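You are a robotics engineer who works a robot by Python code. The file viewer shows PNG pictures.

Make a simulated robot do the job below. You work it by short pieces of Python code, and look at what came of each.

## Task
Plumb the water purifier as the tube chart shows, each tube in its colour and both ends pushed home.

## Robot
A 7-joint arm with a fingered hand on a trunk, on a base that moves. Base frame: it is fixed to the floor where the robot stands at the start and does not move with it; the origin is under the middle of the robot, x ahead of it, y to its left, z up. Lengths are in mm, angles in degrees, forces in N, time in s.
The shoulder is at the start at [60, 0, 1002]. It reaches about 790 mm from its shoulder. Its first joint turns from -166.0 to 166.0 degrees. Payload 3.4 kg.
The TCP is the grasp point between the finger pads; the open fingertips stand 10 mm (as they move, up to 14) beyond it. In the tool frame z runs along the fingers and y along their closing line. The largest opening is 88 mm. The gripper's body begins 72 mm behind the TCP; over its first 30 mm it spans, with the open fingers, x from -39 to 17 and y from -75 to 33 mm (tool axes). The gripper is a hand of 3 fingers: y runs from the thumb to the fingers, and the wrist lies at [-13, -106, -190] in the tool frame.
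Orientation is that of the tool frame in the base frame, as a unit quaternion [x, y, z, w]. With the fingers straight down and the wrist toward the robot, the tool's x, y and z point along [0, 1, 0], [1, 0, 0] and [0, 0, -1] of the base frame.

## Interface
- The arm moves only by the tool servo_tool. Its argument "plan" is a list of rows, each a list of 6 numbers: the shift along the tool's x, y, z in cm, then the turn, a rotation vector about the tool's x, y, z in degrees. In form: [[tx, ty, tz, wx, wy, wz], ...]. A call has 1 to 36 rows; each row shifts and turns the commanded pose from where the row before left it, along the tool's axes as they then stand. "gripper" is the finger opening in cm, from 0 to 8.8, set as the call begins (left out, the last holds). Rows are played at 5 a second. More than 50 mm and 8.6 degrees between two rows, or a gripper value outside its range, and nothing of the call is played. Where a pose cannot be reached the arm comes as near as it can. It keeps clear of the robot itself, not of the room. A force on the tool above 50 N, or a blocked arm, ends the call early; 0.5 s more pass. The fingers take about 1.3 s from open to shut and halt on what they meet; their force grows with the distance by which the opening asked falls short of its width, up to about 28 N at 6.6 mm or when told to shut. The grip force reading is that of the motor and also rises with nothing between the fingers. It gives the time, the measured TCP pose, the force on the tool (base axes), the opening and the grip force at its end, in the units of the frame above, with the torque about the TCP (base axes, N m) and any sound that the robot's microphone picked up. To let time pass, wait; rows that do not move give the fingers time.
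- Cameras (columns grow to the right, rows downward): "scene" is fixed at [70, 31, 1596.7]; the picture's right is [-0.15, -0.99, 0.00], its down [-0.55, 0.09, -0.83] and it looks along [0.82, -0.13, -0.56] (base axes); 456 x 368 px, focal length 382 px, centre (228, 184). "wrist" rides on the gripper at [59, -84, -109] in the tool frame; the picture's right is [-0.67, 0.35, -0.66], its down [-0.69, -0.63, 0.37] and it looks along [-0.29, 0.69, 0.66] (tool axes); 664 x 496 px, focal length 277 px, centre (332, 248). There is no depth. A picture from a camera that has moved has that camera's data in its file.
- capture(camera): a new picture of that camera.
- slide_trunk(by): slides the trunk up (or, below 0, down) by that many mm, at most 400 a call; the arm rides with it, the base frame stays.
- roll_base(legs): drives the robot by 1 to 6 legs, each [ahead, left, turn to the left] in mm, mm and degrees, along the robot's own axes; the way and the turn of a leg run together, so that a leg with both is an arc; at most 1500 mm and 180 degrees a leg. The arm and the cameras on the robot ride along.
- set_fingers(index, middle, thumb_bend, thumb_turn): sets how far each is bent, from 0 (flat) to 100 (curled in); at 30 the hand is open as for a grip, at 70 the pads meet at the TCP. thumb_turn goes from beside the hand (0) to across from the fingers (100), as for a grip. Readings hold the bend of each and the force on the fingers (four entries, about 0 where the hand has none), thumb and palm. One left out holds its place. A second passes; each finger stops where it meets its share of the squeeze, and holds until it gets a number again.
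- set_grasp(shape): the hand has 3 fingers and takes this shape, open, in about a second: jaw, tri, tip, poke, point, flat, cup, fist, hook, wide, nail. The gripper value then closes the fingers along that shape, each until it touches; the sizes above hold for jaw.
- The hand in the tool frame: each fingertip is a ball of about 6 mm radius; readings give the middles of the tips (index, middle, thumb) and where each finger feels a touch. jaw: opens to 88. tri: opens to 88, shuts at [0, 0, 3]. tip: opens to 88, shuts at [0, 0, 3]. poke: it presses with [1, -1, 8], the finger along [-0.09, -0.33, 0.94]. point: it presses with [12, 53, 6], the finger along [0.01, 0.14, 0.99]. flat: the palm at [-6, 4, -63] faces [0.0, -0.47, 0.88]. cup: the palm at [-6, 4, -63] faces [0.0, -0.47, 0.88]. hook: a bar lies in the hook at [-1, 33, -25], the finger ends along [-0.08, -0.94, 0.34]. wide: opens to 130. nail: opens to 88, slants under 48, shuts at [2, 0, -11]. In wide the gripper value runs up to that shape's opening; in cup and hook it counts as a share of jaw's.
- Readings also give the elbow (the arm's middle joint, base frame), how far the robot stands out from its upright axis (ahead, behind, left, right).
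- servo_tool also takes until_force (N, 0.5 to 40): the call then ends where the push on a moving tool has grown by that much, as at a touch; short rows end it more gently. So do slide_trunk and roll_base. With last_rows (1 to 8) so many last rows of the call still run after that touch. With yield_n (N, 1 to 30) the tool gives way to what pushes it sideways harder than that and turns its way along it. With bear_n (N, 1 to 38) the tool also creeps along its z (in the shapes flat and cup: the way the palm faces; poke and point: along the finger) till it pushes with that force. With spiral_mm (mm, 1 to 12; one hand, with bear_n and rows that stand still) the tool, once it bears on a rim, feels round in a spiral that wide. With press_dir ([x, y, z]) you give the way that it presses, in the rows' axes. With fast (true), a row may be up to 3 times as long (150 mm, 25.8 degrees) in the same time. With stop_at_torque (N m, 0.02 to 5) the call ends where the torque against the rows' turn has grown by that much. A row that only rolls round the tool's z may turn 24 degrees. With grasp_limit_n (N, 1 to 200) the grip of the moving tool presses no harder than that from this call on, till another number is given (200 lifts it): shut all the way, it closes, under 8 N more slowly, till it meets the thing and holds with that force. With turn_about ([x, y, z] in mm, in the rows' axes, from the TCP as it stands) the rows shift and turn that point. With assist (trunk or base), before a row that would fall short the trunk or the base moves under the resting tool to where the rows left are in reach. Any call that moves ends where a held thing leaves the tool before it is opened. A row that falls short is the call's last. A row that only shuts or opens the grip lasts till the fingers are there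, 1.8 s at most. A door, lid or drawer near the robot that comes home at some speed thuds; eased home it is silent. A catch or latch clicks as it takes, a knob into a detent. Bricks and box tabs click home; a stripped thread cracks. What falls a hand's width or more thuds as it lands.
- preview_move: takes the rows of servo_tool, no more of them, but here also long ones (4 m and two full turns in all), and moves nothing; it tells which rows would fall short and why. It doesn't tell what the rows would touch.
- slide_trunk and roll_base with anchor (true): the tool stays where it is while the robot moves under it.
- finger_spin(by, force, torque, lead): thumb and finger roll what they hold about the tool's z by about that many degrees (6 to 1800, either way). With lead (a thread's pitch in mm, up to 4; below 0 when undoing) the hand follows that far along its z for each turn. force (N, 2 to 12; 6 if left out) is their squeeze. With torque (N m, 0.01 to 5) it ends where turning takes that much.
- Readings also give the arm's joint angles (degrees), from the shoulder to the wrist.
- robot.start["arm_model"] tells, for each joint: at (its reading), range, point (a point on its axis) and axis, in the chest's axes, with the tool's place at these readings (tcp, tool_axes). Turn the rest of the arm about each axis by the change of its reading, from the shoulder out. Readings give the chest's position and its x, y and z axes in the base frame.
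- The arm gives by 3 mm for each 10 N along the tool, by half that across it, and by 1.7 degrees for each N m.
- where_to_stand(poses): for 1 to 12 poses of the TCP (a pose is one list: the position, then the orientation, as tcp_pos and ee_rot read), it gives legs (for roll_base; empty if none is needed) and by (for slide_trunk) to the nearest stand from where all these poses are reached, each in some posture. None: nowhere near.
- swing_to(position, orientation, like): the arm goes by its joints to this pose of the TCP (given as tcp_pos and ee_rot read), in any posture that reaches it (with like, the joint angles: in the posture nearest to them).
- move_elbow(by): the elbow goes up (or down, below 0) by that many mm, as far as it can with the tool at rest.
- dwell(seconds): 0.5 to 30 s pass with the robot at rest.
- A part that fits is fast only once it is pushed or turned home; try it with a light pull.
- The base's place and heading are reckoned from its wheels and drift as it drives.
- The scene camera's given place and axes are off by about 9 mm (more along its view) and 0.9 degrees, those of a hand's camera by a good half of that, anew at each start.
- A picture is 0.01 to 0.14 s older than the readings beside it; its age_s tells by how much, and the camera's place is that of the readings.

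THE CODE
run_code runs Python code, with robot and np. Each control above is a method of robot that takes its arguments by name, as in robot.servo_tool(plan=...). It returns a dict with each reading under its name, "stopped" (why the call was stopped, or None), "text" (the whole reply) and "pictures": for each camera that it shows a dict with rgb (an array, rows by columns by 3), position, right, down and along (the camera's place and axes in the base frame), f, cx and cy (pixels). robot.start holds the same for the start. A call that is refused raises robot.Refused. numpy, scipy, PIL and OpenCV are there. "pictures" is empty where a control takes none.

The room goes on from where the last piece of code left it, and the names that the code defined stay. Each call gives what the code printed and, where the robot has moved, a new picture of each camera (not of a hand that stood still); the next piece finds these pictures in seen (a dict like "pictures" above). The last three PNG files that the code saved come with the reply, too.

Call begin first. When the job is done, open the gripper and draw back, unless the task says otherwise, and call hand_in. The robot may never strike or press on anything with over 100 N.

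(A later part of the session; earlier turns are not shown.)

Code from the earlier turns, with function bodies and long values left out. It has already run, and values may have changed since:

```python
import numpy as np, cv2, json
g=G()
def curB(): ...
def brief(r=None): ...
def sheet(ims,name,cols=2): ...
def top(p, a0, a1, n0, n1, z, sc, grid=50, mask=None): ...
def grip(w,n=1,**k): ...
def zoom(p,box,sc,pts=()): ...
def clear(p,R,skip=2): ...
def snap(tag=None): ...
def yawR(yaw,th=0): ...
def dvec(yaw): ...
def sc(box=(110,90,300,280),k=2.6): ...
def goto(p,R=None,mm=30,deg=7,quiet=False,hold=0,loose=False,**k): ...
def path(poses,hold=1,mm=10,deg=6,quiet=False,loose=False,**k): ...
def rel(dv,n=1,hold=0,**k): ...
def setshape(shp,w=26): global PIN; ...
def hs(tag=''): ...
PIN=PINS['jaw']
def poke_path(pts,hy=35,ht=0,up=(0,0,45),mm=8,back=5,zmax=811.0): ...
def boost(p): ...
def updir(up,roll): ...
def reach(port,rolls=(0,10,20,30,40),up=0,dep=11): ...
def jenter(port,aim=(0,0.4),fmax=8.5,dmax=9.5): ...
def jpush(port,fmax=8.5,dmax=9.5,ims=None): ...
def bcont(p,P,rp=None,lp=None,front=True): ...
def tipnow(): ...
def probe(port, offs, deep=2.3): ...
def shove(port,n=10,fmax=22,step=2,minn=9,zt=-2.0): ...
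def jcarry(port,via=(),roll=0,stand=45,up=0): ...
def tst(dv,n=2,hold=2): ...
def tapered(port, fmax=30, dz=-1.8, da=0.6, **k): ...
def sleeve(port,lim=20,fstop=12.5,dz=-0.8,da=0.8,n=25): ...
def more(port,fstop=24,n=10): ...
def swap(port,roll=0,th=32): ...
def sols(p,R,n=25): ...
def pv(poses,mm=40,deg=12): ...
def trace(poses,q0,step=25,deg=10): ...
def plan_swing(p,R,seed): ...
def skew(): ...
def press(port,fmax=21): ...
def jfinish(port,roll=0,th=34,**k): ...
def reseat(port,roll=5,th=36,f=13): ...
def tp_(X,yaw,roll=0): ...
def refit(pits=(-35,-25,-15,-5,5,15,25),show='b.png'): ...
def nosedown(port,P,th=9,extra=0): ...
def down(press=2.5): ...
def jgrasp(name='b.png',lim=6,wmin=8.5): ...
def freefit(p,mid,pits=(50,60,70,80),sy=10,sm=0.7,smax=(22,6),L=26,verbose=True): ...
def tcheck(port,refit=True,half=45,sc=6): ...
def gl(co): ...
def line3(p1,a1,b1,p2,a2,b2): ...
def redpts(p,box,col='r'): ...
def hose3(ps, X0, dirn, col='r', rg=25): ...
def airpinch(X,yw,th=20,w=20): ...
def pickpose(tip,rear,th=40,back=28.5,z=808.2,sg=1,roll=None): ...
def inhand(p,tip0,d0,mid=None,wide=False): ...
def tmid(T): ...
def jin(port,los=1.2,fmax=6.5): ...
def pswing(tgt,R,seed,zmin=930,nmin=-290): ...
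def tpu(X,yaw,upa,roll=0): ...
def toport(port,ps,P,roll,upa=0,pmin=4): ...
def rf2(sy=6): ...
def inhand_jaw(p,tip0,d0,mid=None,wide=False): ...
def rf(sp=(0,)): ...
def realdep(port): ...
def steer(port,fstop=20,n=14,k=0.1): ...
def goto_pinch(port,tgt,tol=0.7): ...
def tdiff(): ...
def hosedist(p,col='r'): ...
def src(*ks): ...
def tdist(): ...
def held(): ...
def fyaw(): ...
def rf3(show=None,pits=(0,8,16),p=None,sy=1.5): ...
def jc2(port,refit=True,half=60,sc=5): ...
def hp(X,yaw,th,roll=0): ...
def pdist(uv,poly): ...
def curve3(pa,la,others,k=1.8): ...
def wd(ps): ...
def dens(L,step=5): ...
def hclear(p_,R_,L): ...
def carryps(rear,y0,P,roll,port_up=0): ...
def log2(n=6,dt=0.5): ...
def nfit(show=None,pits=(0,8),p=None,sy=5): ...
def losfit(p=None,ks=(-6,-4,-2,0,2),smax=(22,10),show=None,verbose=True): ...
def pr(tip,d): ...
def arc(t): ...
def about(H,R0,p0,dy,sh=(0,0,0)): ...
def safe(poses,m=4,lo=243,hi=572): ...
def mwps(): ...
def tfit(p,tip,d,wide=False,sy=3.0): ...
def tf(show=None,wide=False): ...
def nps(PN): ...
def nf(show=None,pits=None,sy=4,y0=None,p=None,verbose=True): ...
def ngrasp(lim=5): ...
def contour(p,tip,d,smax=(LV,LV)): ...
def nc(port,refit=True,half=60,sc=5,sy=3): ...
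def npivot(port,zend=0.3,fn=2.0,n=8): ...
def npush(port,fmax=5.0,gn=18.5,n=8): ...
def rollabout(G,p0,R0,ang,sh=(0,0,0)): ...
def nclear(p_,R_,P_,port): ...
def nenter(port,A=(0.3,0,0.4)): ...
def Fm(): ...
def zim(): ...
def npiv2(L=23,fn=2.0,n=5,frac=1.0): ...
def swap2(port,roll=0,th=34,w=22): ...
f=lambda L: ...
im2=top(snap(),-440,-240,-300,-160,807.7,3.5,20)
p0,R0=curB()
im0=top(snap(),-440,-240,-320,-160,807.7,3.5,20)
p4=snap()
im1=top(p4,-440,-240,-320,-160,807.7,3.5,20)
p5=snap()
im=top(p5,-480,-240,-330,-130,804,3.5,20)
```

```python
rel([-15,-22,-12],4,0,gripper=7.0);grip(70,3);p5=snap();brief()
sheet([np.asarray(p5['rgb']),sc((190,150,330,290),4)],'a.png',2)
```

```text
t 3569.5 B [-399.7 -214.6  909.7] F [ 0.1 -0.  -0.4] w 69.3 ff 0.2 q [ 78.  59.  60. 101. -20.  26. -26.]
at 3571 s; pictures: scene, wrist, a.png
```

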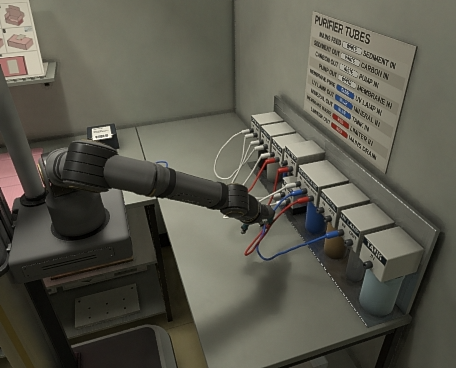

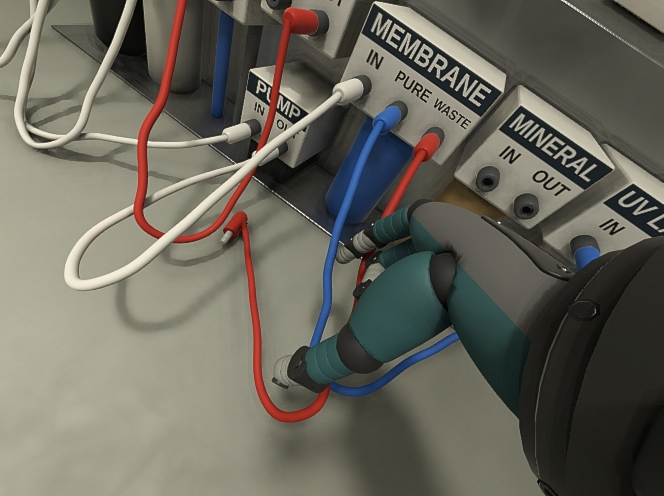

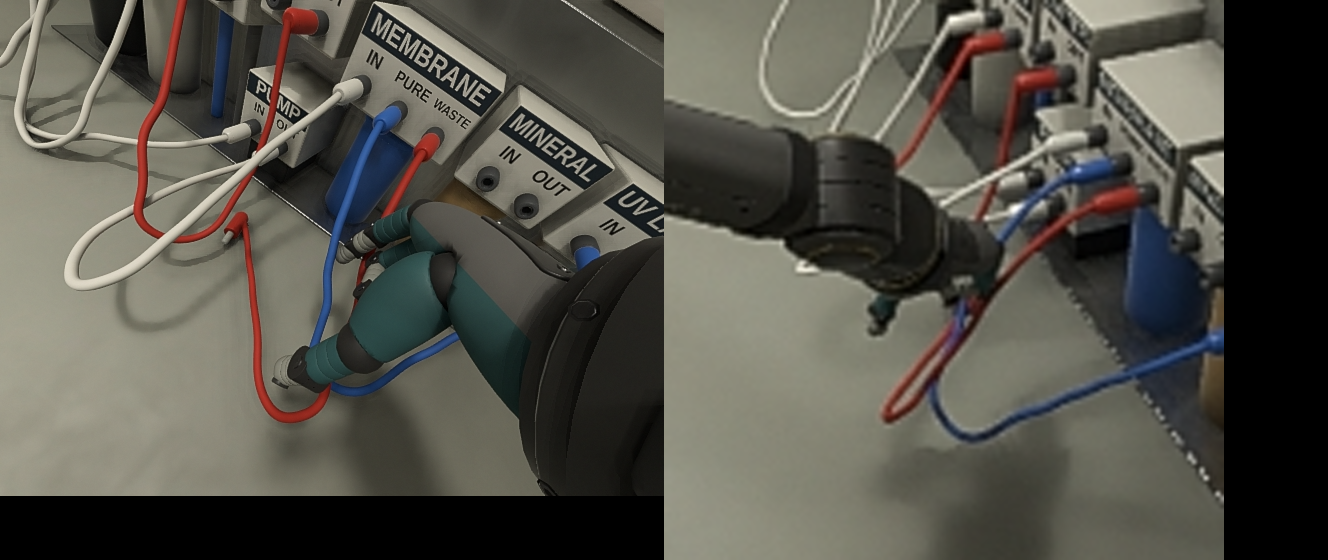

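```python
rel([0,10,25],2,0,gripper=2.0)
goto([-440,-170,935],yawR(97,10),hold=2,quiet=True);pa=snap()
goto([-400,-130,900],yawR(80,10),hold=2,quiet=True);pb=snap()
goto([-440,-110,870],yawR(70,10),hold=2,quiet=True);pc=snap()
sheet([zoom(q_,(130,80,430,420),1.8) for q_ in (pa,pb,pc)],'a.png',3)
```

```text
at 3576 s; pictures: scene, wrist, a.png
```

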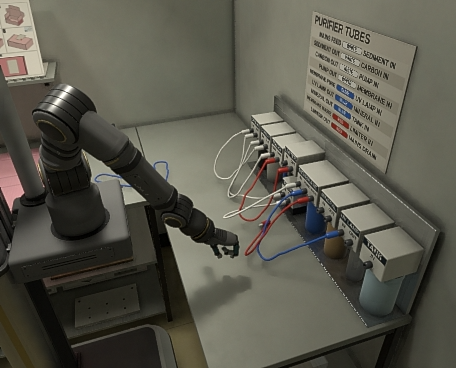

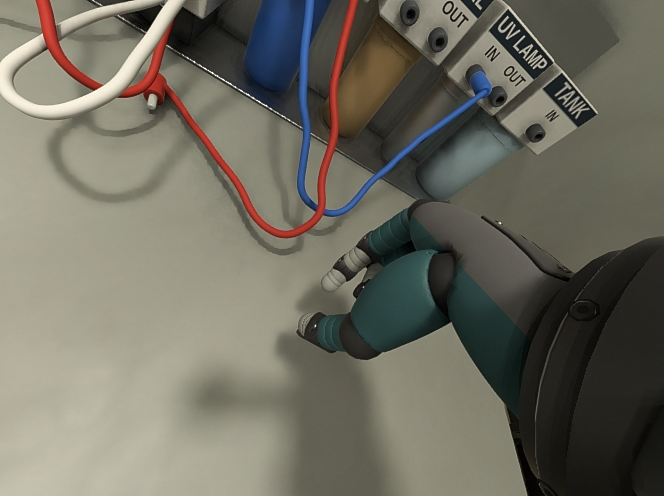

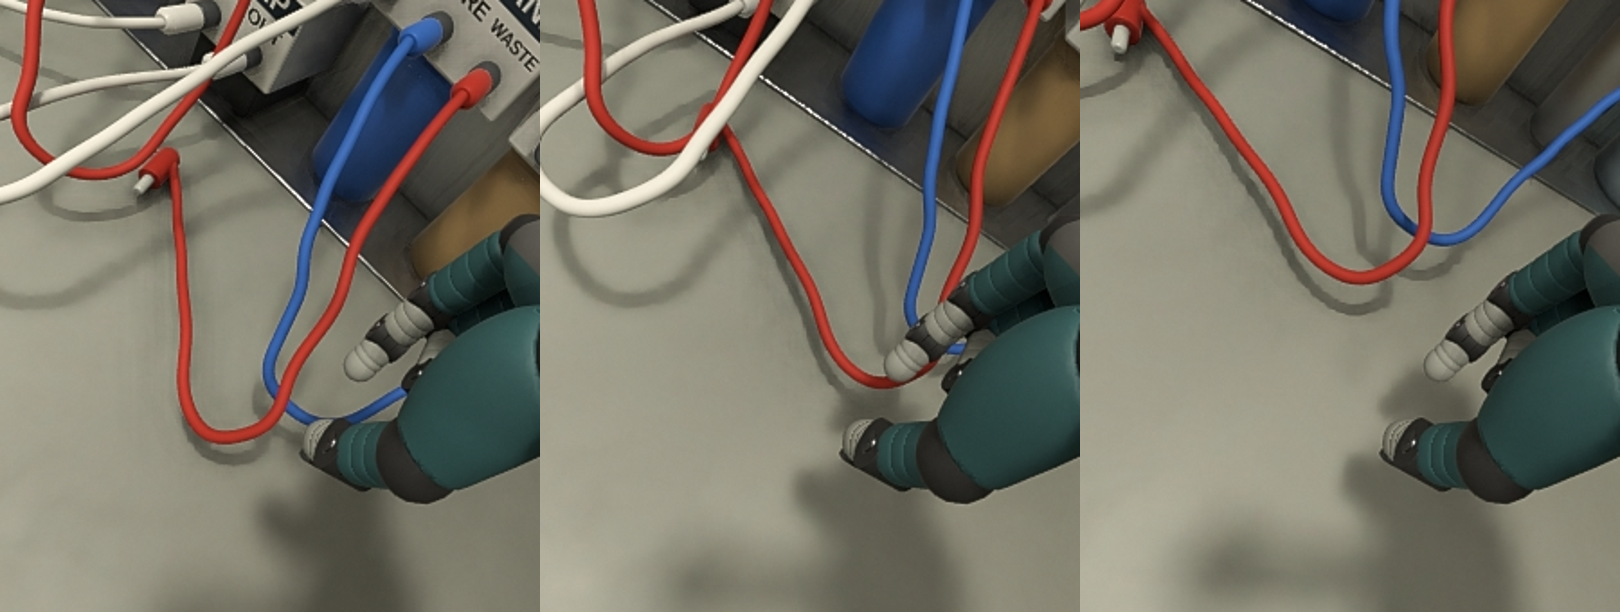

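```python
def un(l,k,off): return [((x-off)/1.8+130,y/1.8+80) for x,y in l]
La=un([(174,170),(179,220),(183,270),(185,320),(183,370),(188,415),(205,433),(228,437),(255,430),(278,405),(295,365),(335,310),(350,260),(390,185),(450,105)],1.8,0)
Lb=un([(725,135),(750,185),(780,230),(812,295),(828,345),(855,375),(885,383),(935,362),(955,295),(973,230),(980,170),(1010,80),(1035,15)],1.8,540)
Lc=un([(1145,15),(1175,60),(1215,110),(1275,190),(1300,240),(1330,270),(1362,278),(1400,265),(1424,230),(1428,185),(1445,130),(1447,10)],1.8,1080)
CR1=curve3(pa,La,[(pb,Lb),(pc,Lc)],k=1)
sheet([top(pc,-480,-240,-340,-130,807,3.5,20),top(pa,-480,-240,-340,-130,807,3.5,20)],'a.png',2)
```

```text
[-287.4 -301.3  805. ] 4.3
[-316.8 -275.5  803.3] 1.3
[-346.4 -243.   813.9] 0.4
[-370.  -216.8  819.9] 0.5
[-388.7 -195.   820.6] 0.7
[-406.2 -177.1  826.9] 0.1
[-417.5 -173.7  832.6] 0.2
[-426.3 -176.9  838.4] 0.4
[-432.1 -180.3  853.9] 0.6
[-431.6 -190.1  865.6] 0.3
[-424.6 -200.   882. ] 0.2
[-421.4 -230.1  891.7] 0.1
[-410.6 -243.7  907.9] 0.1
[-400.2 -270.5  933.3] 30.0
[-393.7 -318.2  958.3] 30.2
at 3576 s; pictures: a.png
```

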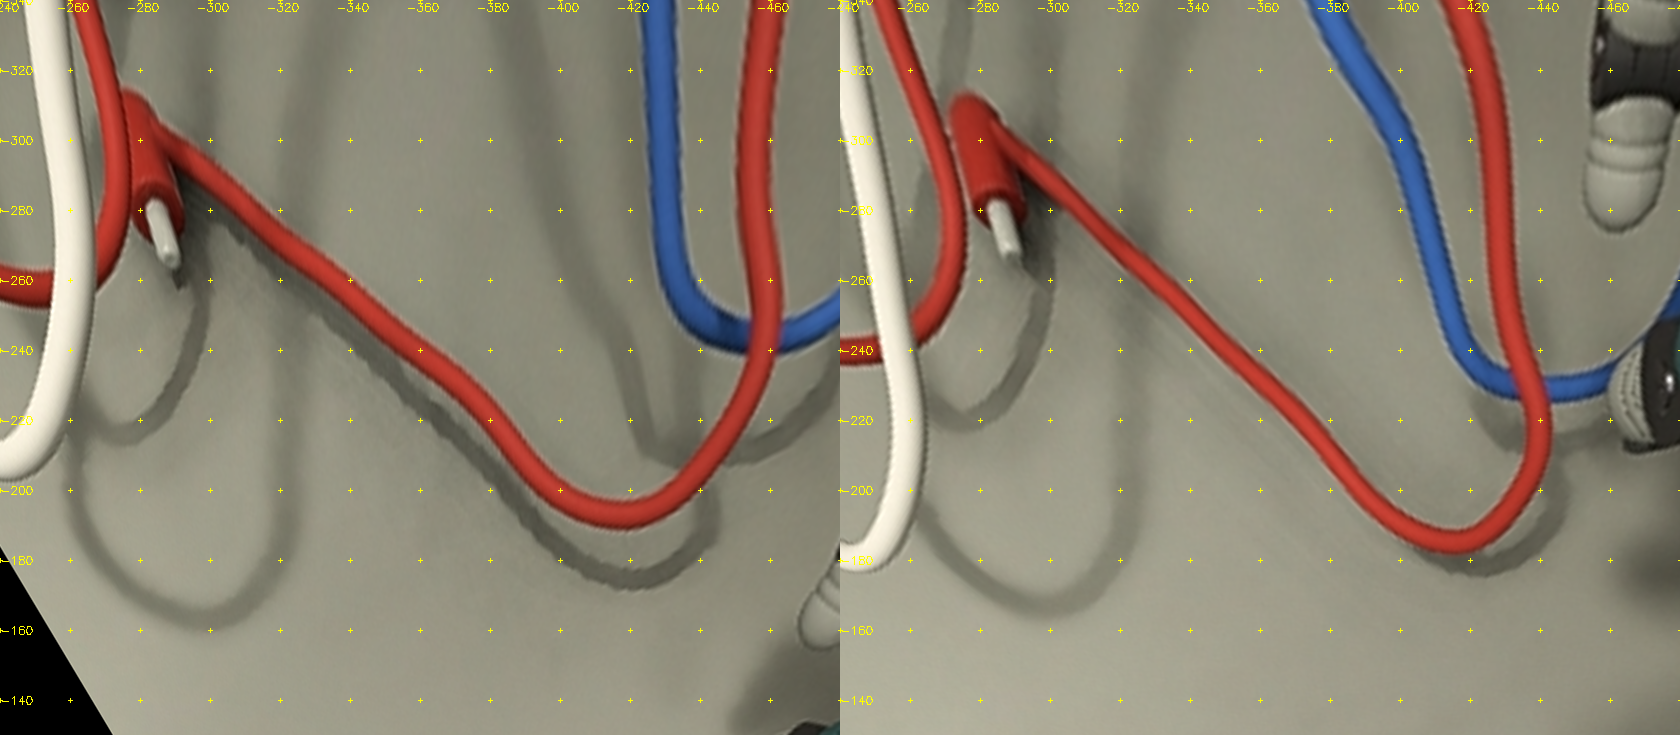

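```python
X,s_=hose3([pa,pb,pc],np.array([-351,-238,815.]),dvec(42),'r',8);print(X,s_)
R=yawR(62,10);t=X-R@PIN;print(clear(t,R))
path(safe([([-385,-150,915],R),(t-R[:,2]*85+[0,25,0],R),(t-R[:,2]*40,R),(t-R[:,2]*20,R)]),mm=15,hold=2,quiet=True,gripper=2.2);pd=snap()
X,s_=hose3([pa,pb,pc,pd],X,dvec(42),'r',8);print(X,s_);t=X-R@PIN
goto(t,R,mm=6,hold=2)
e=t-curB()[0]
if np.linalg.norm(e)>1.2: rel(e*0.8,1,1)
im0=zoom(snap(),(200,210,400,370),4)
grip(0,3,grasp_limit_n=7);hs();print(tdist());im1=zoom(snap(),(200,210,400,370),4)
sheet([im0,im1],'a.png',2)
```

```text
[-349.9 -237.   816.5] 8.0
(45.3, 5, 'table')
[-349.9 -237.   816. ] -11.9
t 3581.0 B [-349.4 -236.9  820.5] F [ 0.2 -1.1 -0.1] w 22.3 ff 0.0 q [ 21.  45.  10. 111.  25. -15. -12.] 
 t 3584.4 w 0.0 ff 6.7 [0.0, 0.0, 0.0, 0.1, 0.0] touch None tips [0.3, 3.7, 4.0] [0.2, -8.2, 2.9] 
11.9
at 3584 s; pictures: scene, wrist, a.png
```

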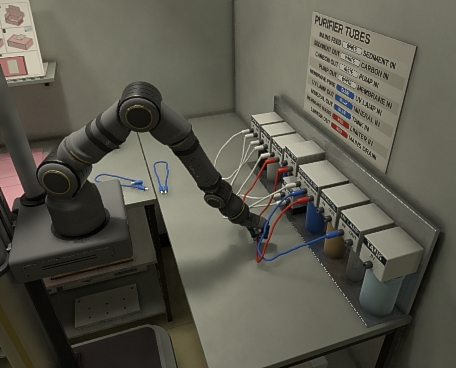

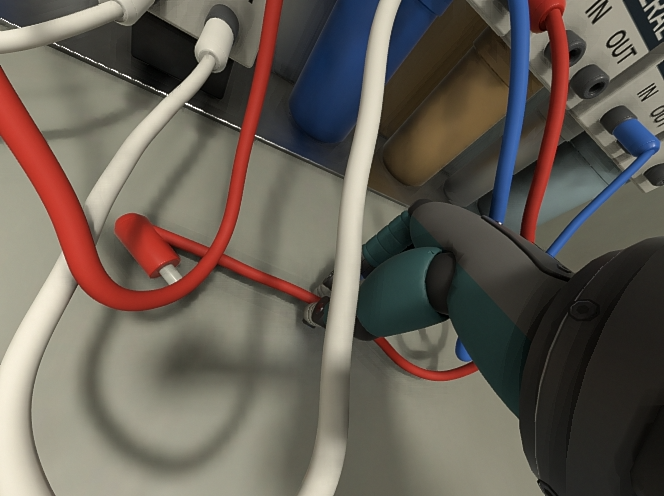

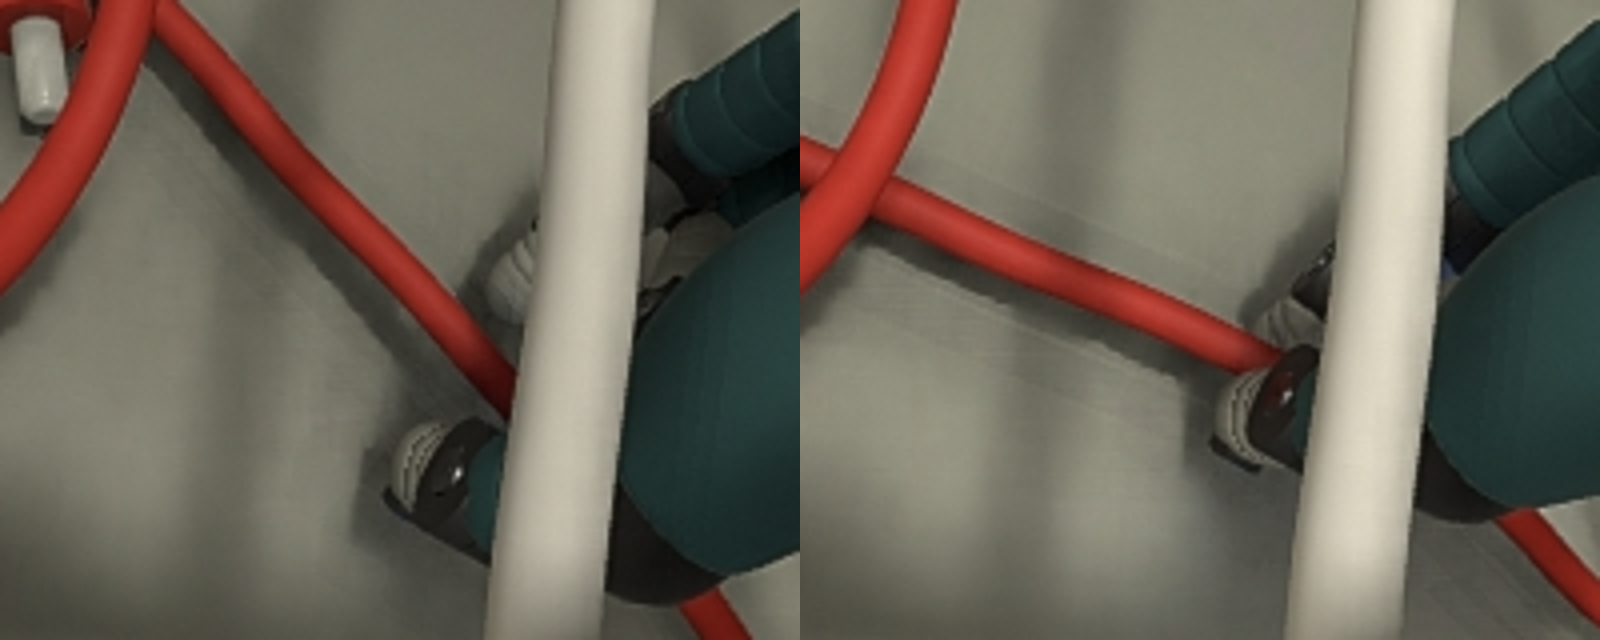

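```python
ps=[([-372,-195,821],yawR(76,10)),([-362,-160,821],yawR(92,10)),([-338,-135,821],yawR(106,10))]
pv(ps)
path(safe(ps),mm=8,deg=4,hold=1);print(tdist())
pe=snap();sheet([top(pe,-400,-180,-200,-20,807.7,3.5,20),sc((170,150,330,290),4)],'a.png',2)
```

```text
every row is in reach
fingertips at the last pose, as now bent (base frame): [[911.0, -74.0, 817.0], [893.0, -74.0, 864.0], [905.0, -63.0, 818.0]]
t 3588.5 B [-337.7 -135.3  820.1] F [-0.3 -0.5 -1.5] w 0.0 ff 7.3 q [ 74.  55.  48. 124. -32.   1. -27.] 
11.9
at 3589 s; pictures: scene, wrist, a.png
```

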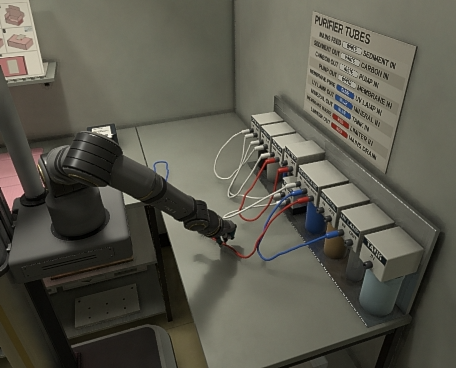

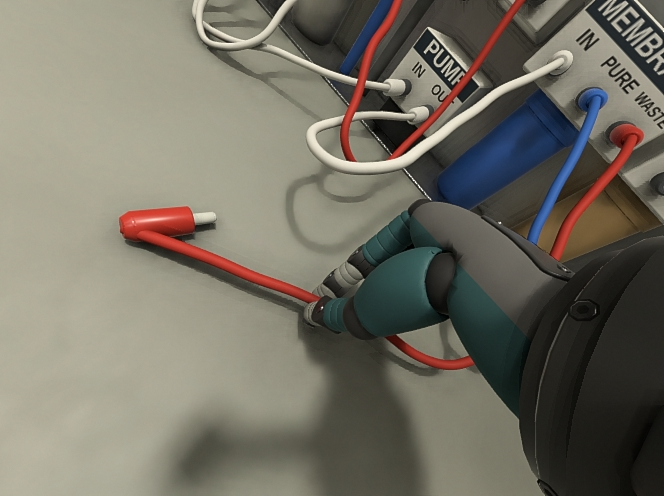

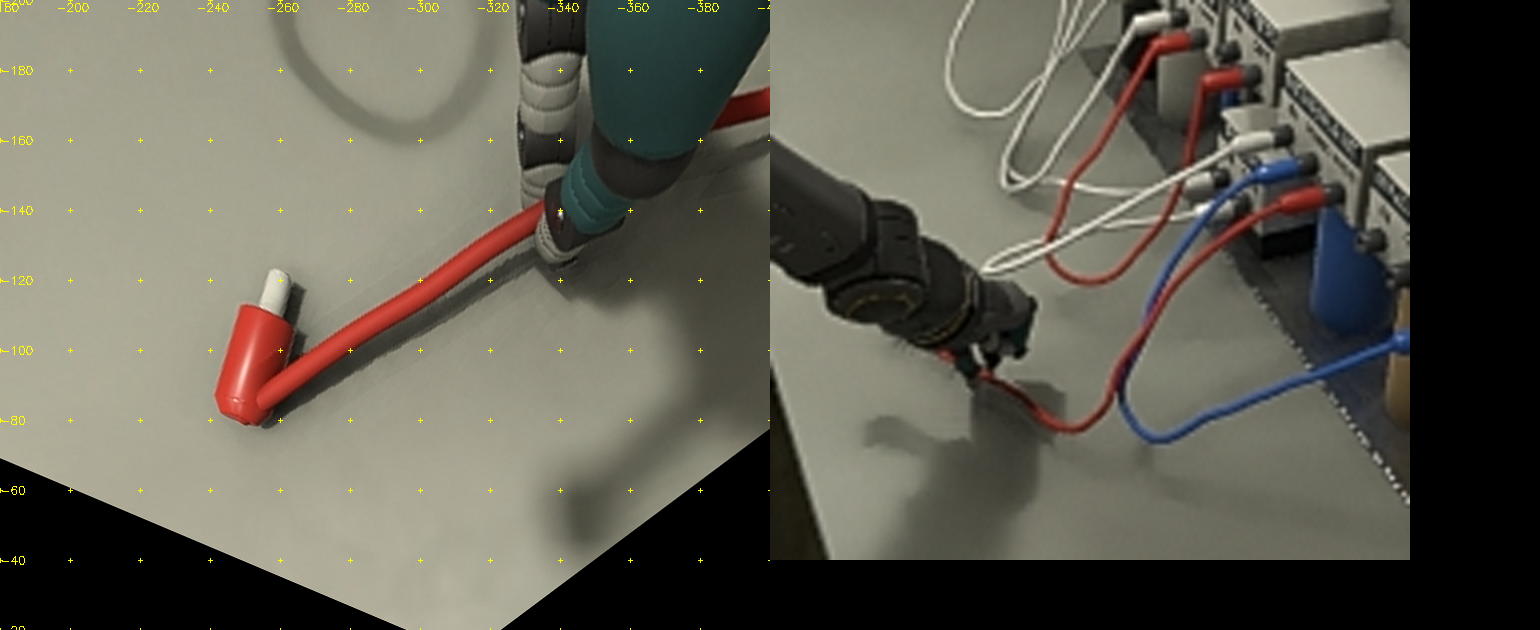

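```python
ims=[]
for P_,y_ in (([-350,-125,836],108),([-392,-128,836],108),([-388,-150,836],104)):
    path(safe([(P_,yawR(y_,10))]),mm=8,deg=4,hold=1,quiet=True);print(tdist());ims.append(top(snap(),-400,-220,-180,-20,807.7,3,20))
sheet(ims,'a.png',3)
```

```text
11.9
11.9
11.9
at 3593 s; pictures: scene, wrist, a.png
```

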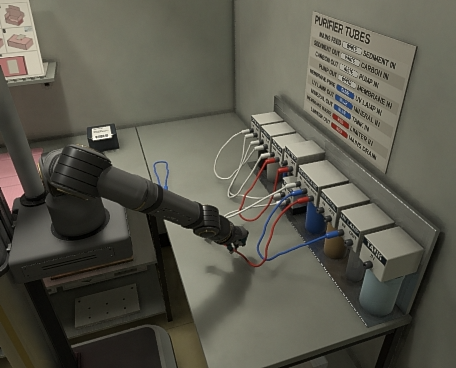

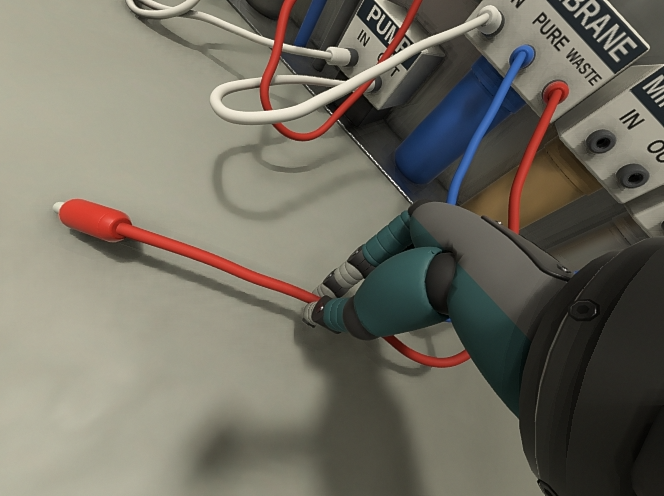

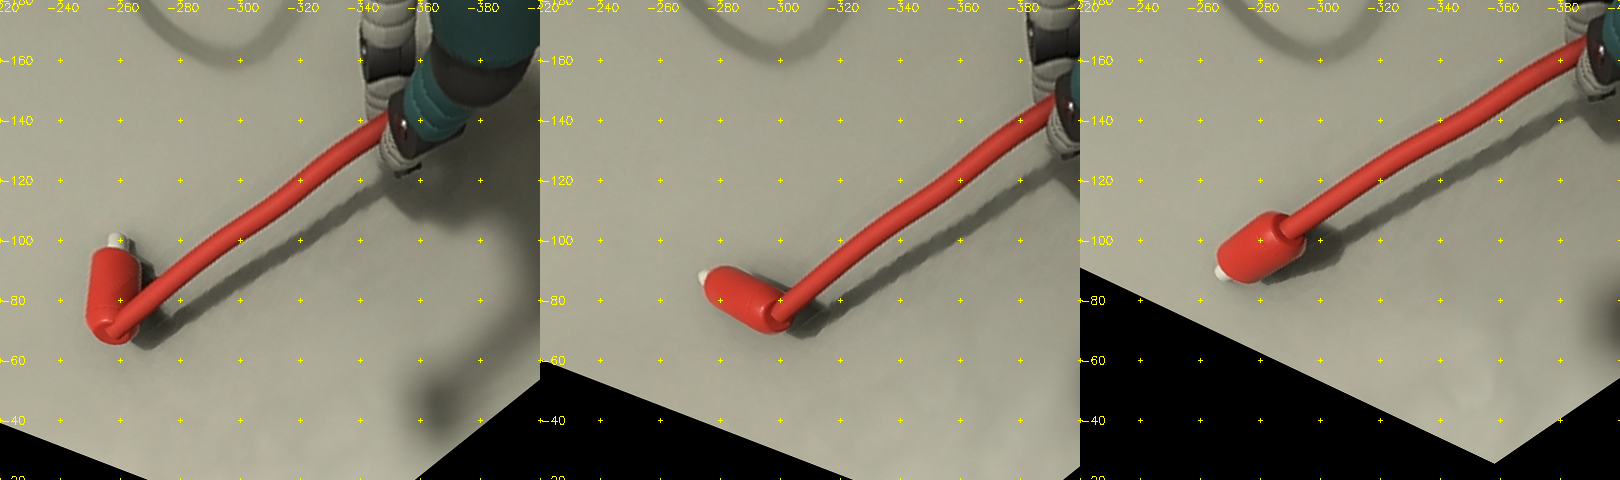

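```python
ims=[]
for P_,y_ in (([-378,-152,834],94),([-366,-150,826],87),([-367,-152,816],87)):
    path(safe([(P_,yawR(y_,10))]),mm=6,deg=3,hold=1,quiet=True);print(tdist());ims.append(top(snap(),-400,-220,-200,-40,807.7,3,20))
sheet(ims,'a.png',3)
```

```text
11.9
11.9
11.9
at 3596 s; pictures: scene, wrist, a.png
```

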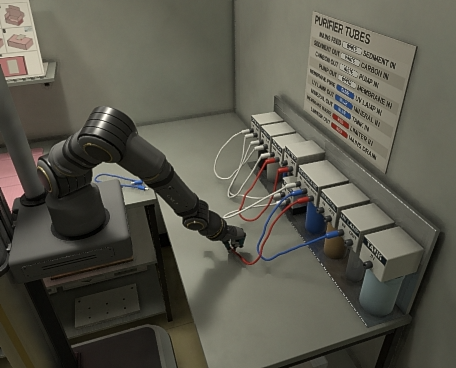

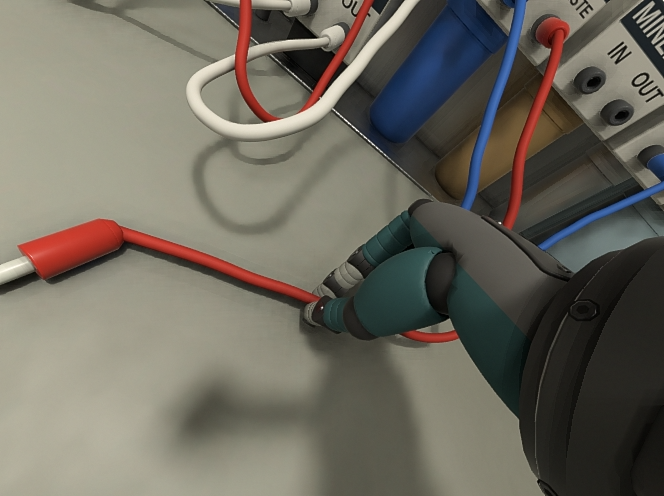

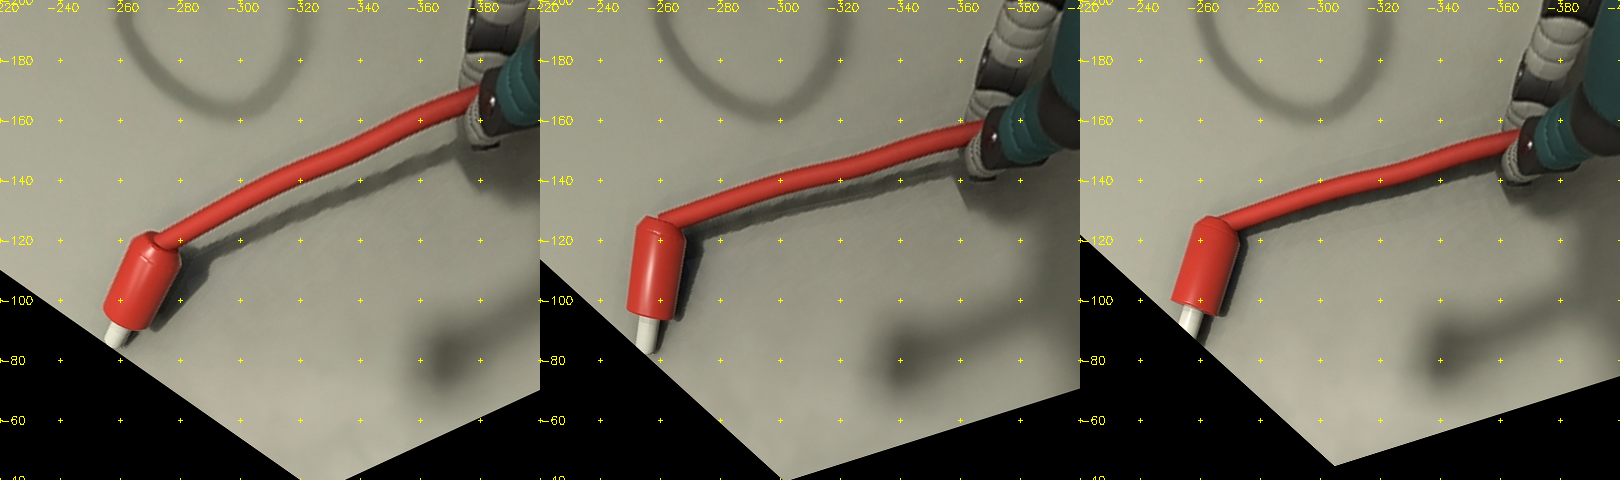

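```python
ims=[]
for w_ in (4,8,16):
    grip(w_,2,grasp_limit_n=200);print(tdist());ims.append(top(snap(),-400,-220,-240,-60,807.7,3,20))
sheet(ims,'a.png',3)
```

```text
18.0
21.5
28.3
at 3600 s; pictures: scene, wrist, a.png
```

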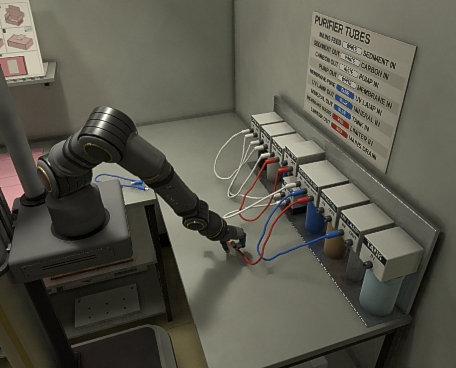

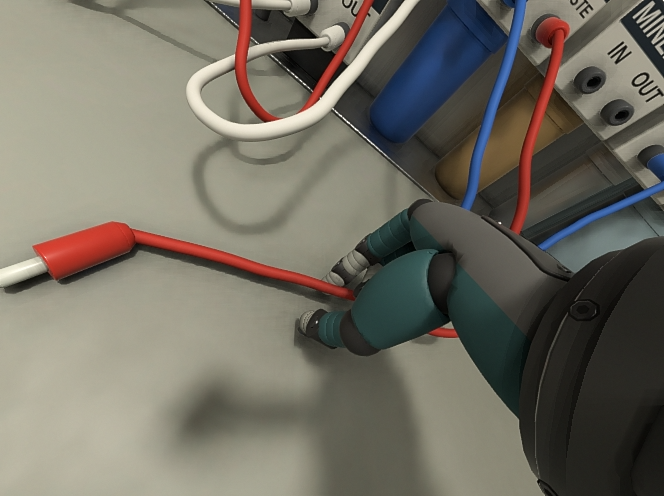

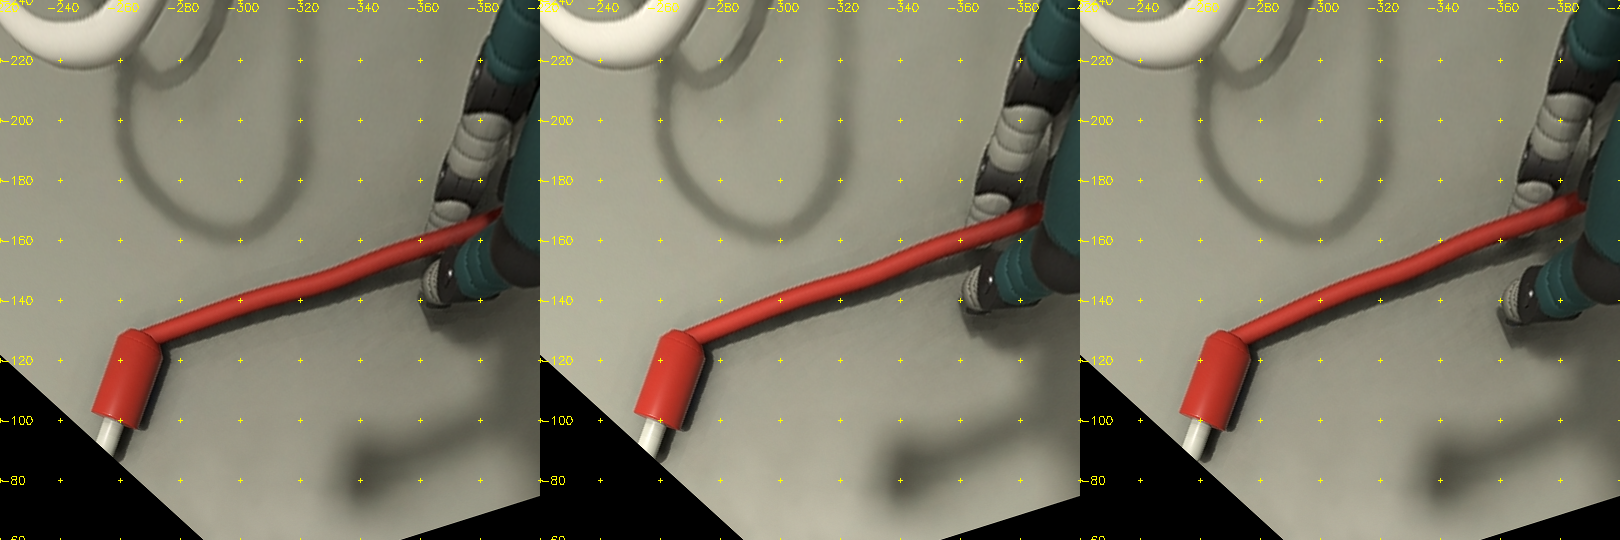

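```python
ims=[]
for w_ in (24,32,40):
    rel([0,-4.5,0],3,1,gripper=w_/10);ims.append(top(snap(),-420,-240,-240,-60,807.7,3,20))
sheet(ims,'a.png',3)
```

```text
at 3604 s; pictures: scene, wrist, a.png
```

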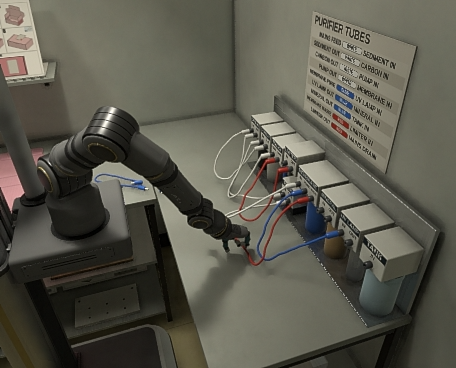

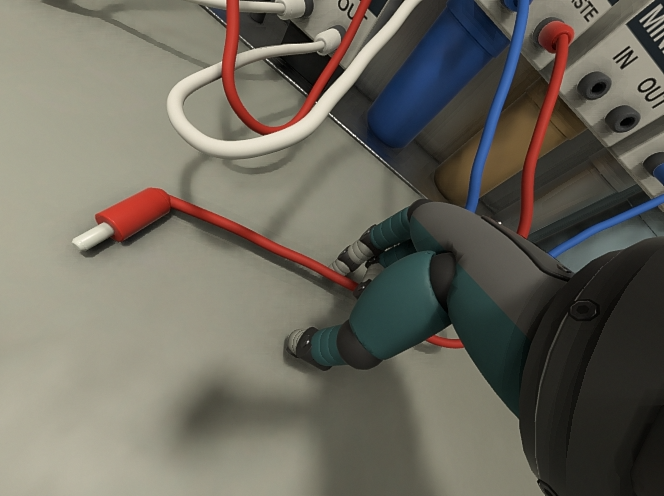

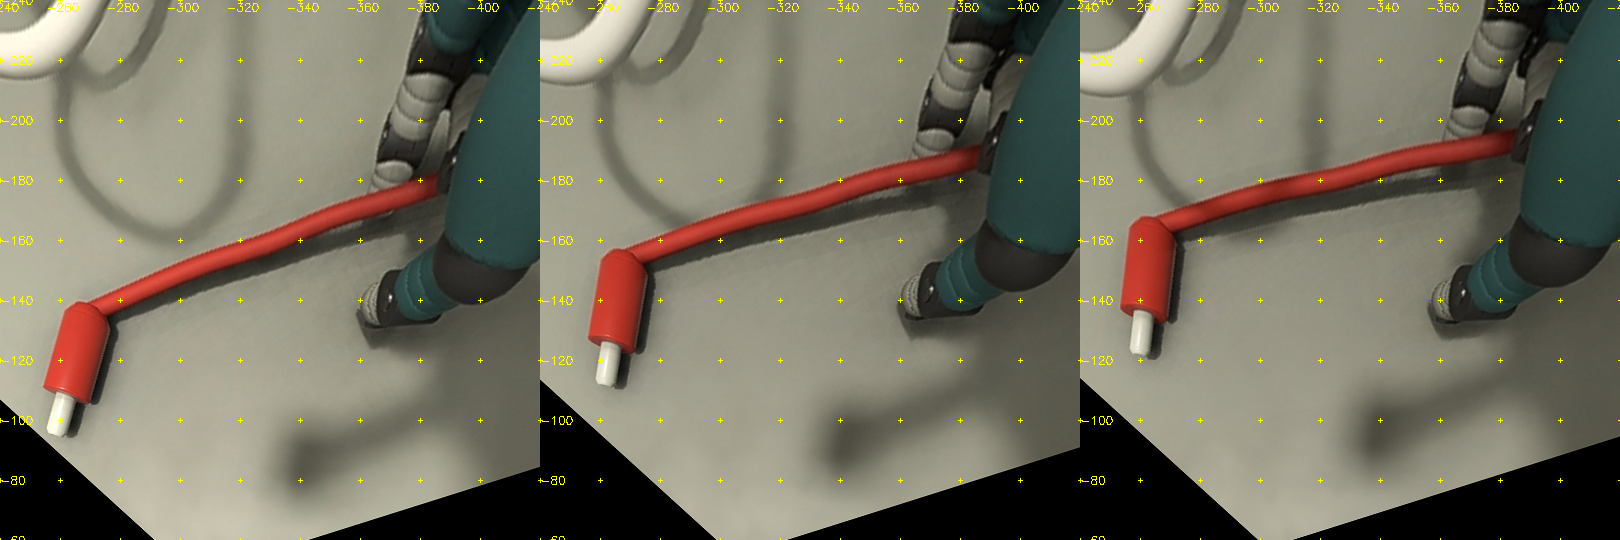

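```python
ims=[]
for w_ in (50,60,70):
    rel([0,-6,0],3,1,gripper=w_/10);ims.append(top(snap(),-420,-240,-260,-80,807.7,3,20))
sheet(ims,'a.png',3)
```

```text
at 3610 s; pictures: scene, wrist, a.png
```

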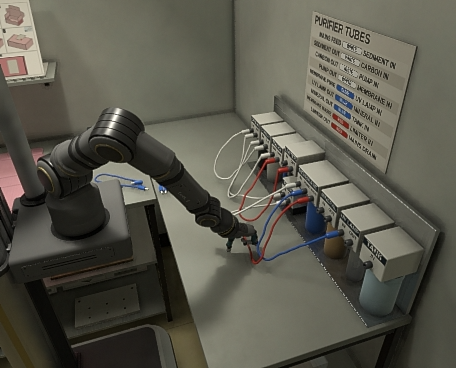

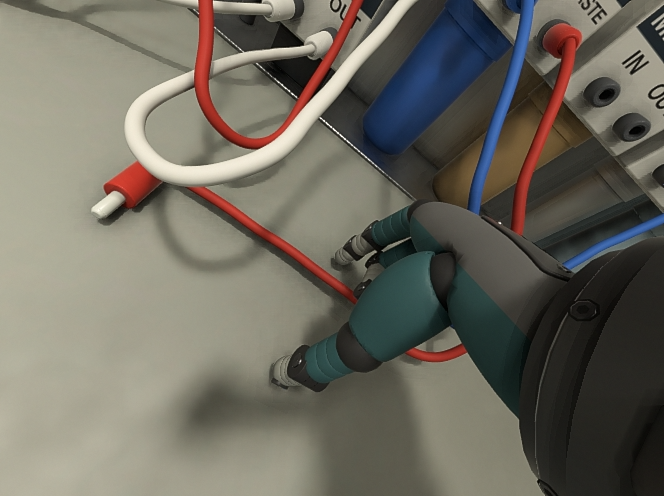

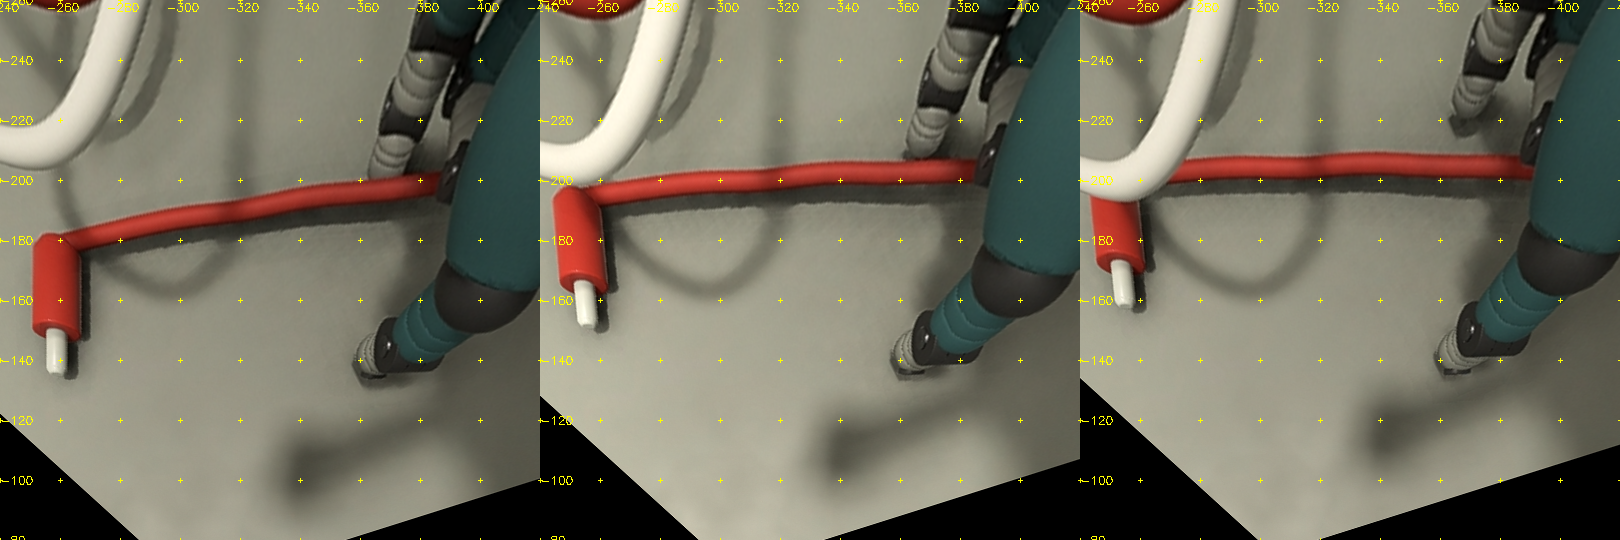

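```python
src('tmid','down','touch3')
rel([6,8,45],4,0);setshape('tri',24);pf=snap()
X=np.array([-335,-199,810.]);R=yawR(88,8);t=X-R@PIN
path(safe([(t-R[:,2]*28,R)]),mm=12,hold=2,quiet=True);pg=snap()
X,s_=hose3([pf,pg],X,dvec(89),'r',10);print(X,s_,g.r['fingertips'])
sheet([zoom(pf,(60,130,420,400),2,[(X,3)]),zoom(pg,(60,130,420,400),2,[(X,3)])],'a.png',2)
```

```text
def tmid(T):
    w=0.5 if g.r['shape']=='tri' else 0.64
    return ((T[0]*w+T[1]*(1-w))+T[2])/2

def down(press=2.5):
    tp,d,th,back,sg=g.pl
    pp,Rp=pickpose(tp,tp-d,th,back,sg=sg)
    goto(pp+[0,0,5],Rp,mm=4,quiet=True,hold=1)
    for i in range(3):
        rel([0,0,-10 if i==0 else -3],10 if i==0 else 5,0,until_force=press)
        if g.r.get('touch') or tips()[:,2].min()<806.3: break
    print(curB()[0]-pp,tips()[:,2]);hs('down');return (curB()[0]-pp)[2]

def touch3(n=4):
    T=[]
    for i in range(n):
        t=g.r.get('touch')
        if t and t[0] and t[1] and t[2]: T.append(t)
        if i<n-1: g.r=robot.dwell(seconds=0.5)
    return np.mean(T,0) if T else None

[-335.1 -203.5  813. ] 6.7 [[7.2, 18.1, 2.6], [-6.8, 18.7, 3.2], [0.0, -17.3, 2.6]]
at 3615 s; pictures: scene, wrist, a.png
```

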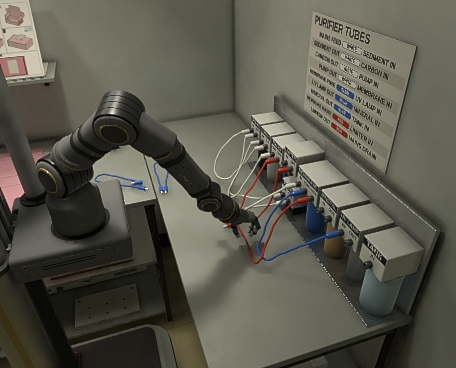

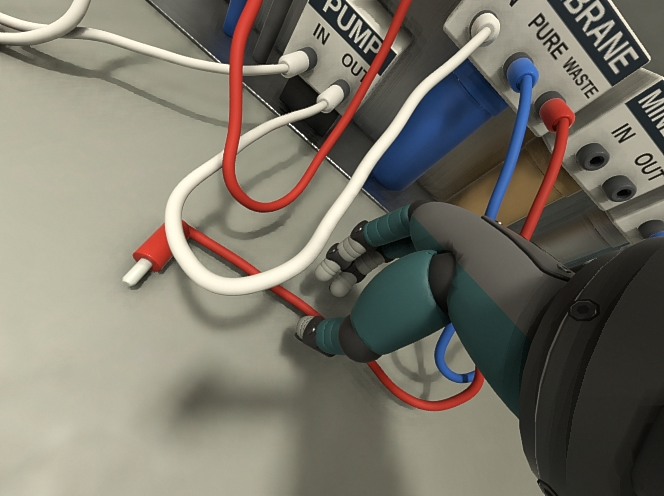

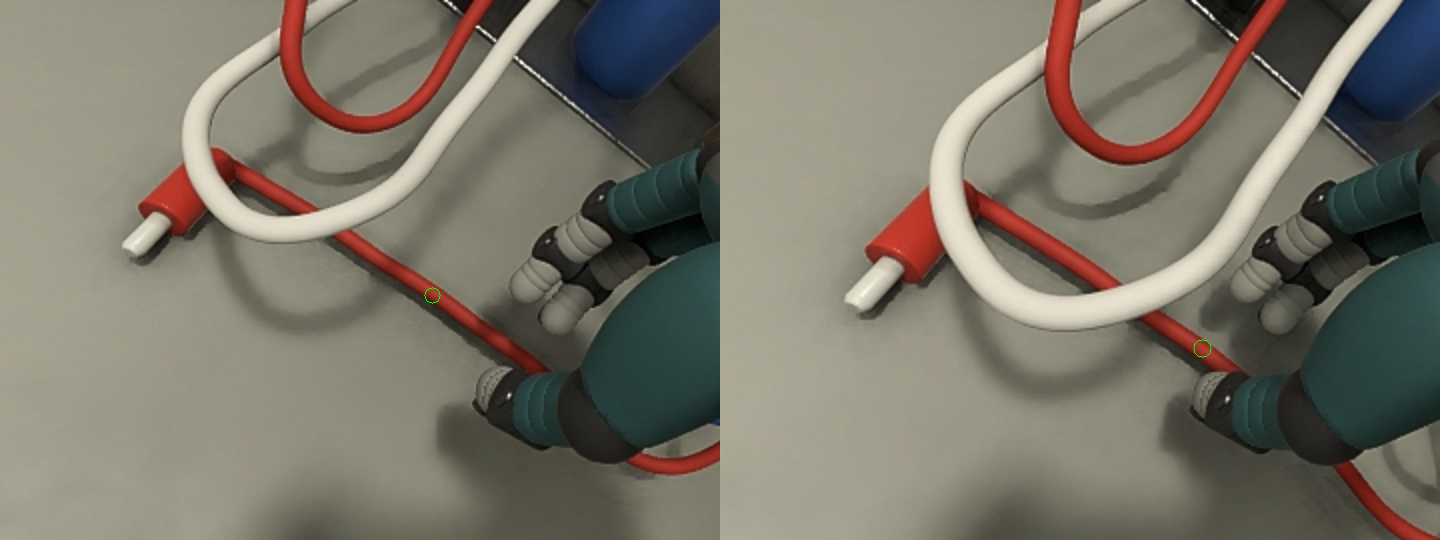

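```python
X=np.array([-335,-202.5,810.]);t=X-R@PIN;goto(t,R,mm=8,hold=1,quiet=True);grip(0,3,grasp_limit_n=4);hs();ims=[top(snap(),-400,-220,-240,-60,807.7,3,20)]
for P_,y_ in (([-371,-186,826],94),([-379,-165,828],101),([-366,-140,828],109)):
    path(safe([(P_,yawR(y_,8))]),mm=7,deg=4,hold=1,quiet=True);print(tdist());ims.append(top(snap(),-400,-220,-240,-60,807.7,3,20))
sheet(ims,'a.png',2)
```

```text
t 3618.5 w 0.0 ff 3.2 [0.1, 0.2, 0.0, 0.1, 0.1] touch None tips [7.5, 2.7, 4.4] [-0.1, -11.4, 3.3] 
14.6
13.9
13.9
at 3624 s; pictures: scene, wrist, a.png
```

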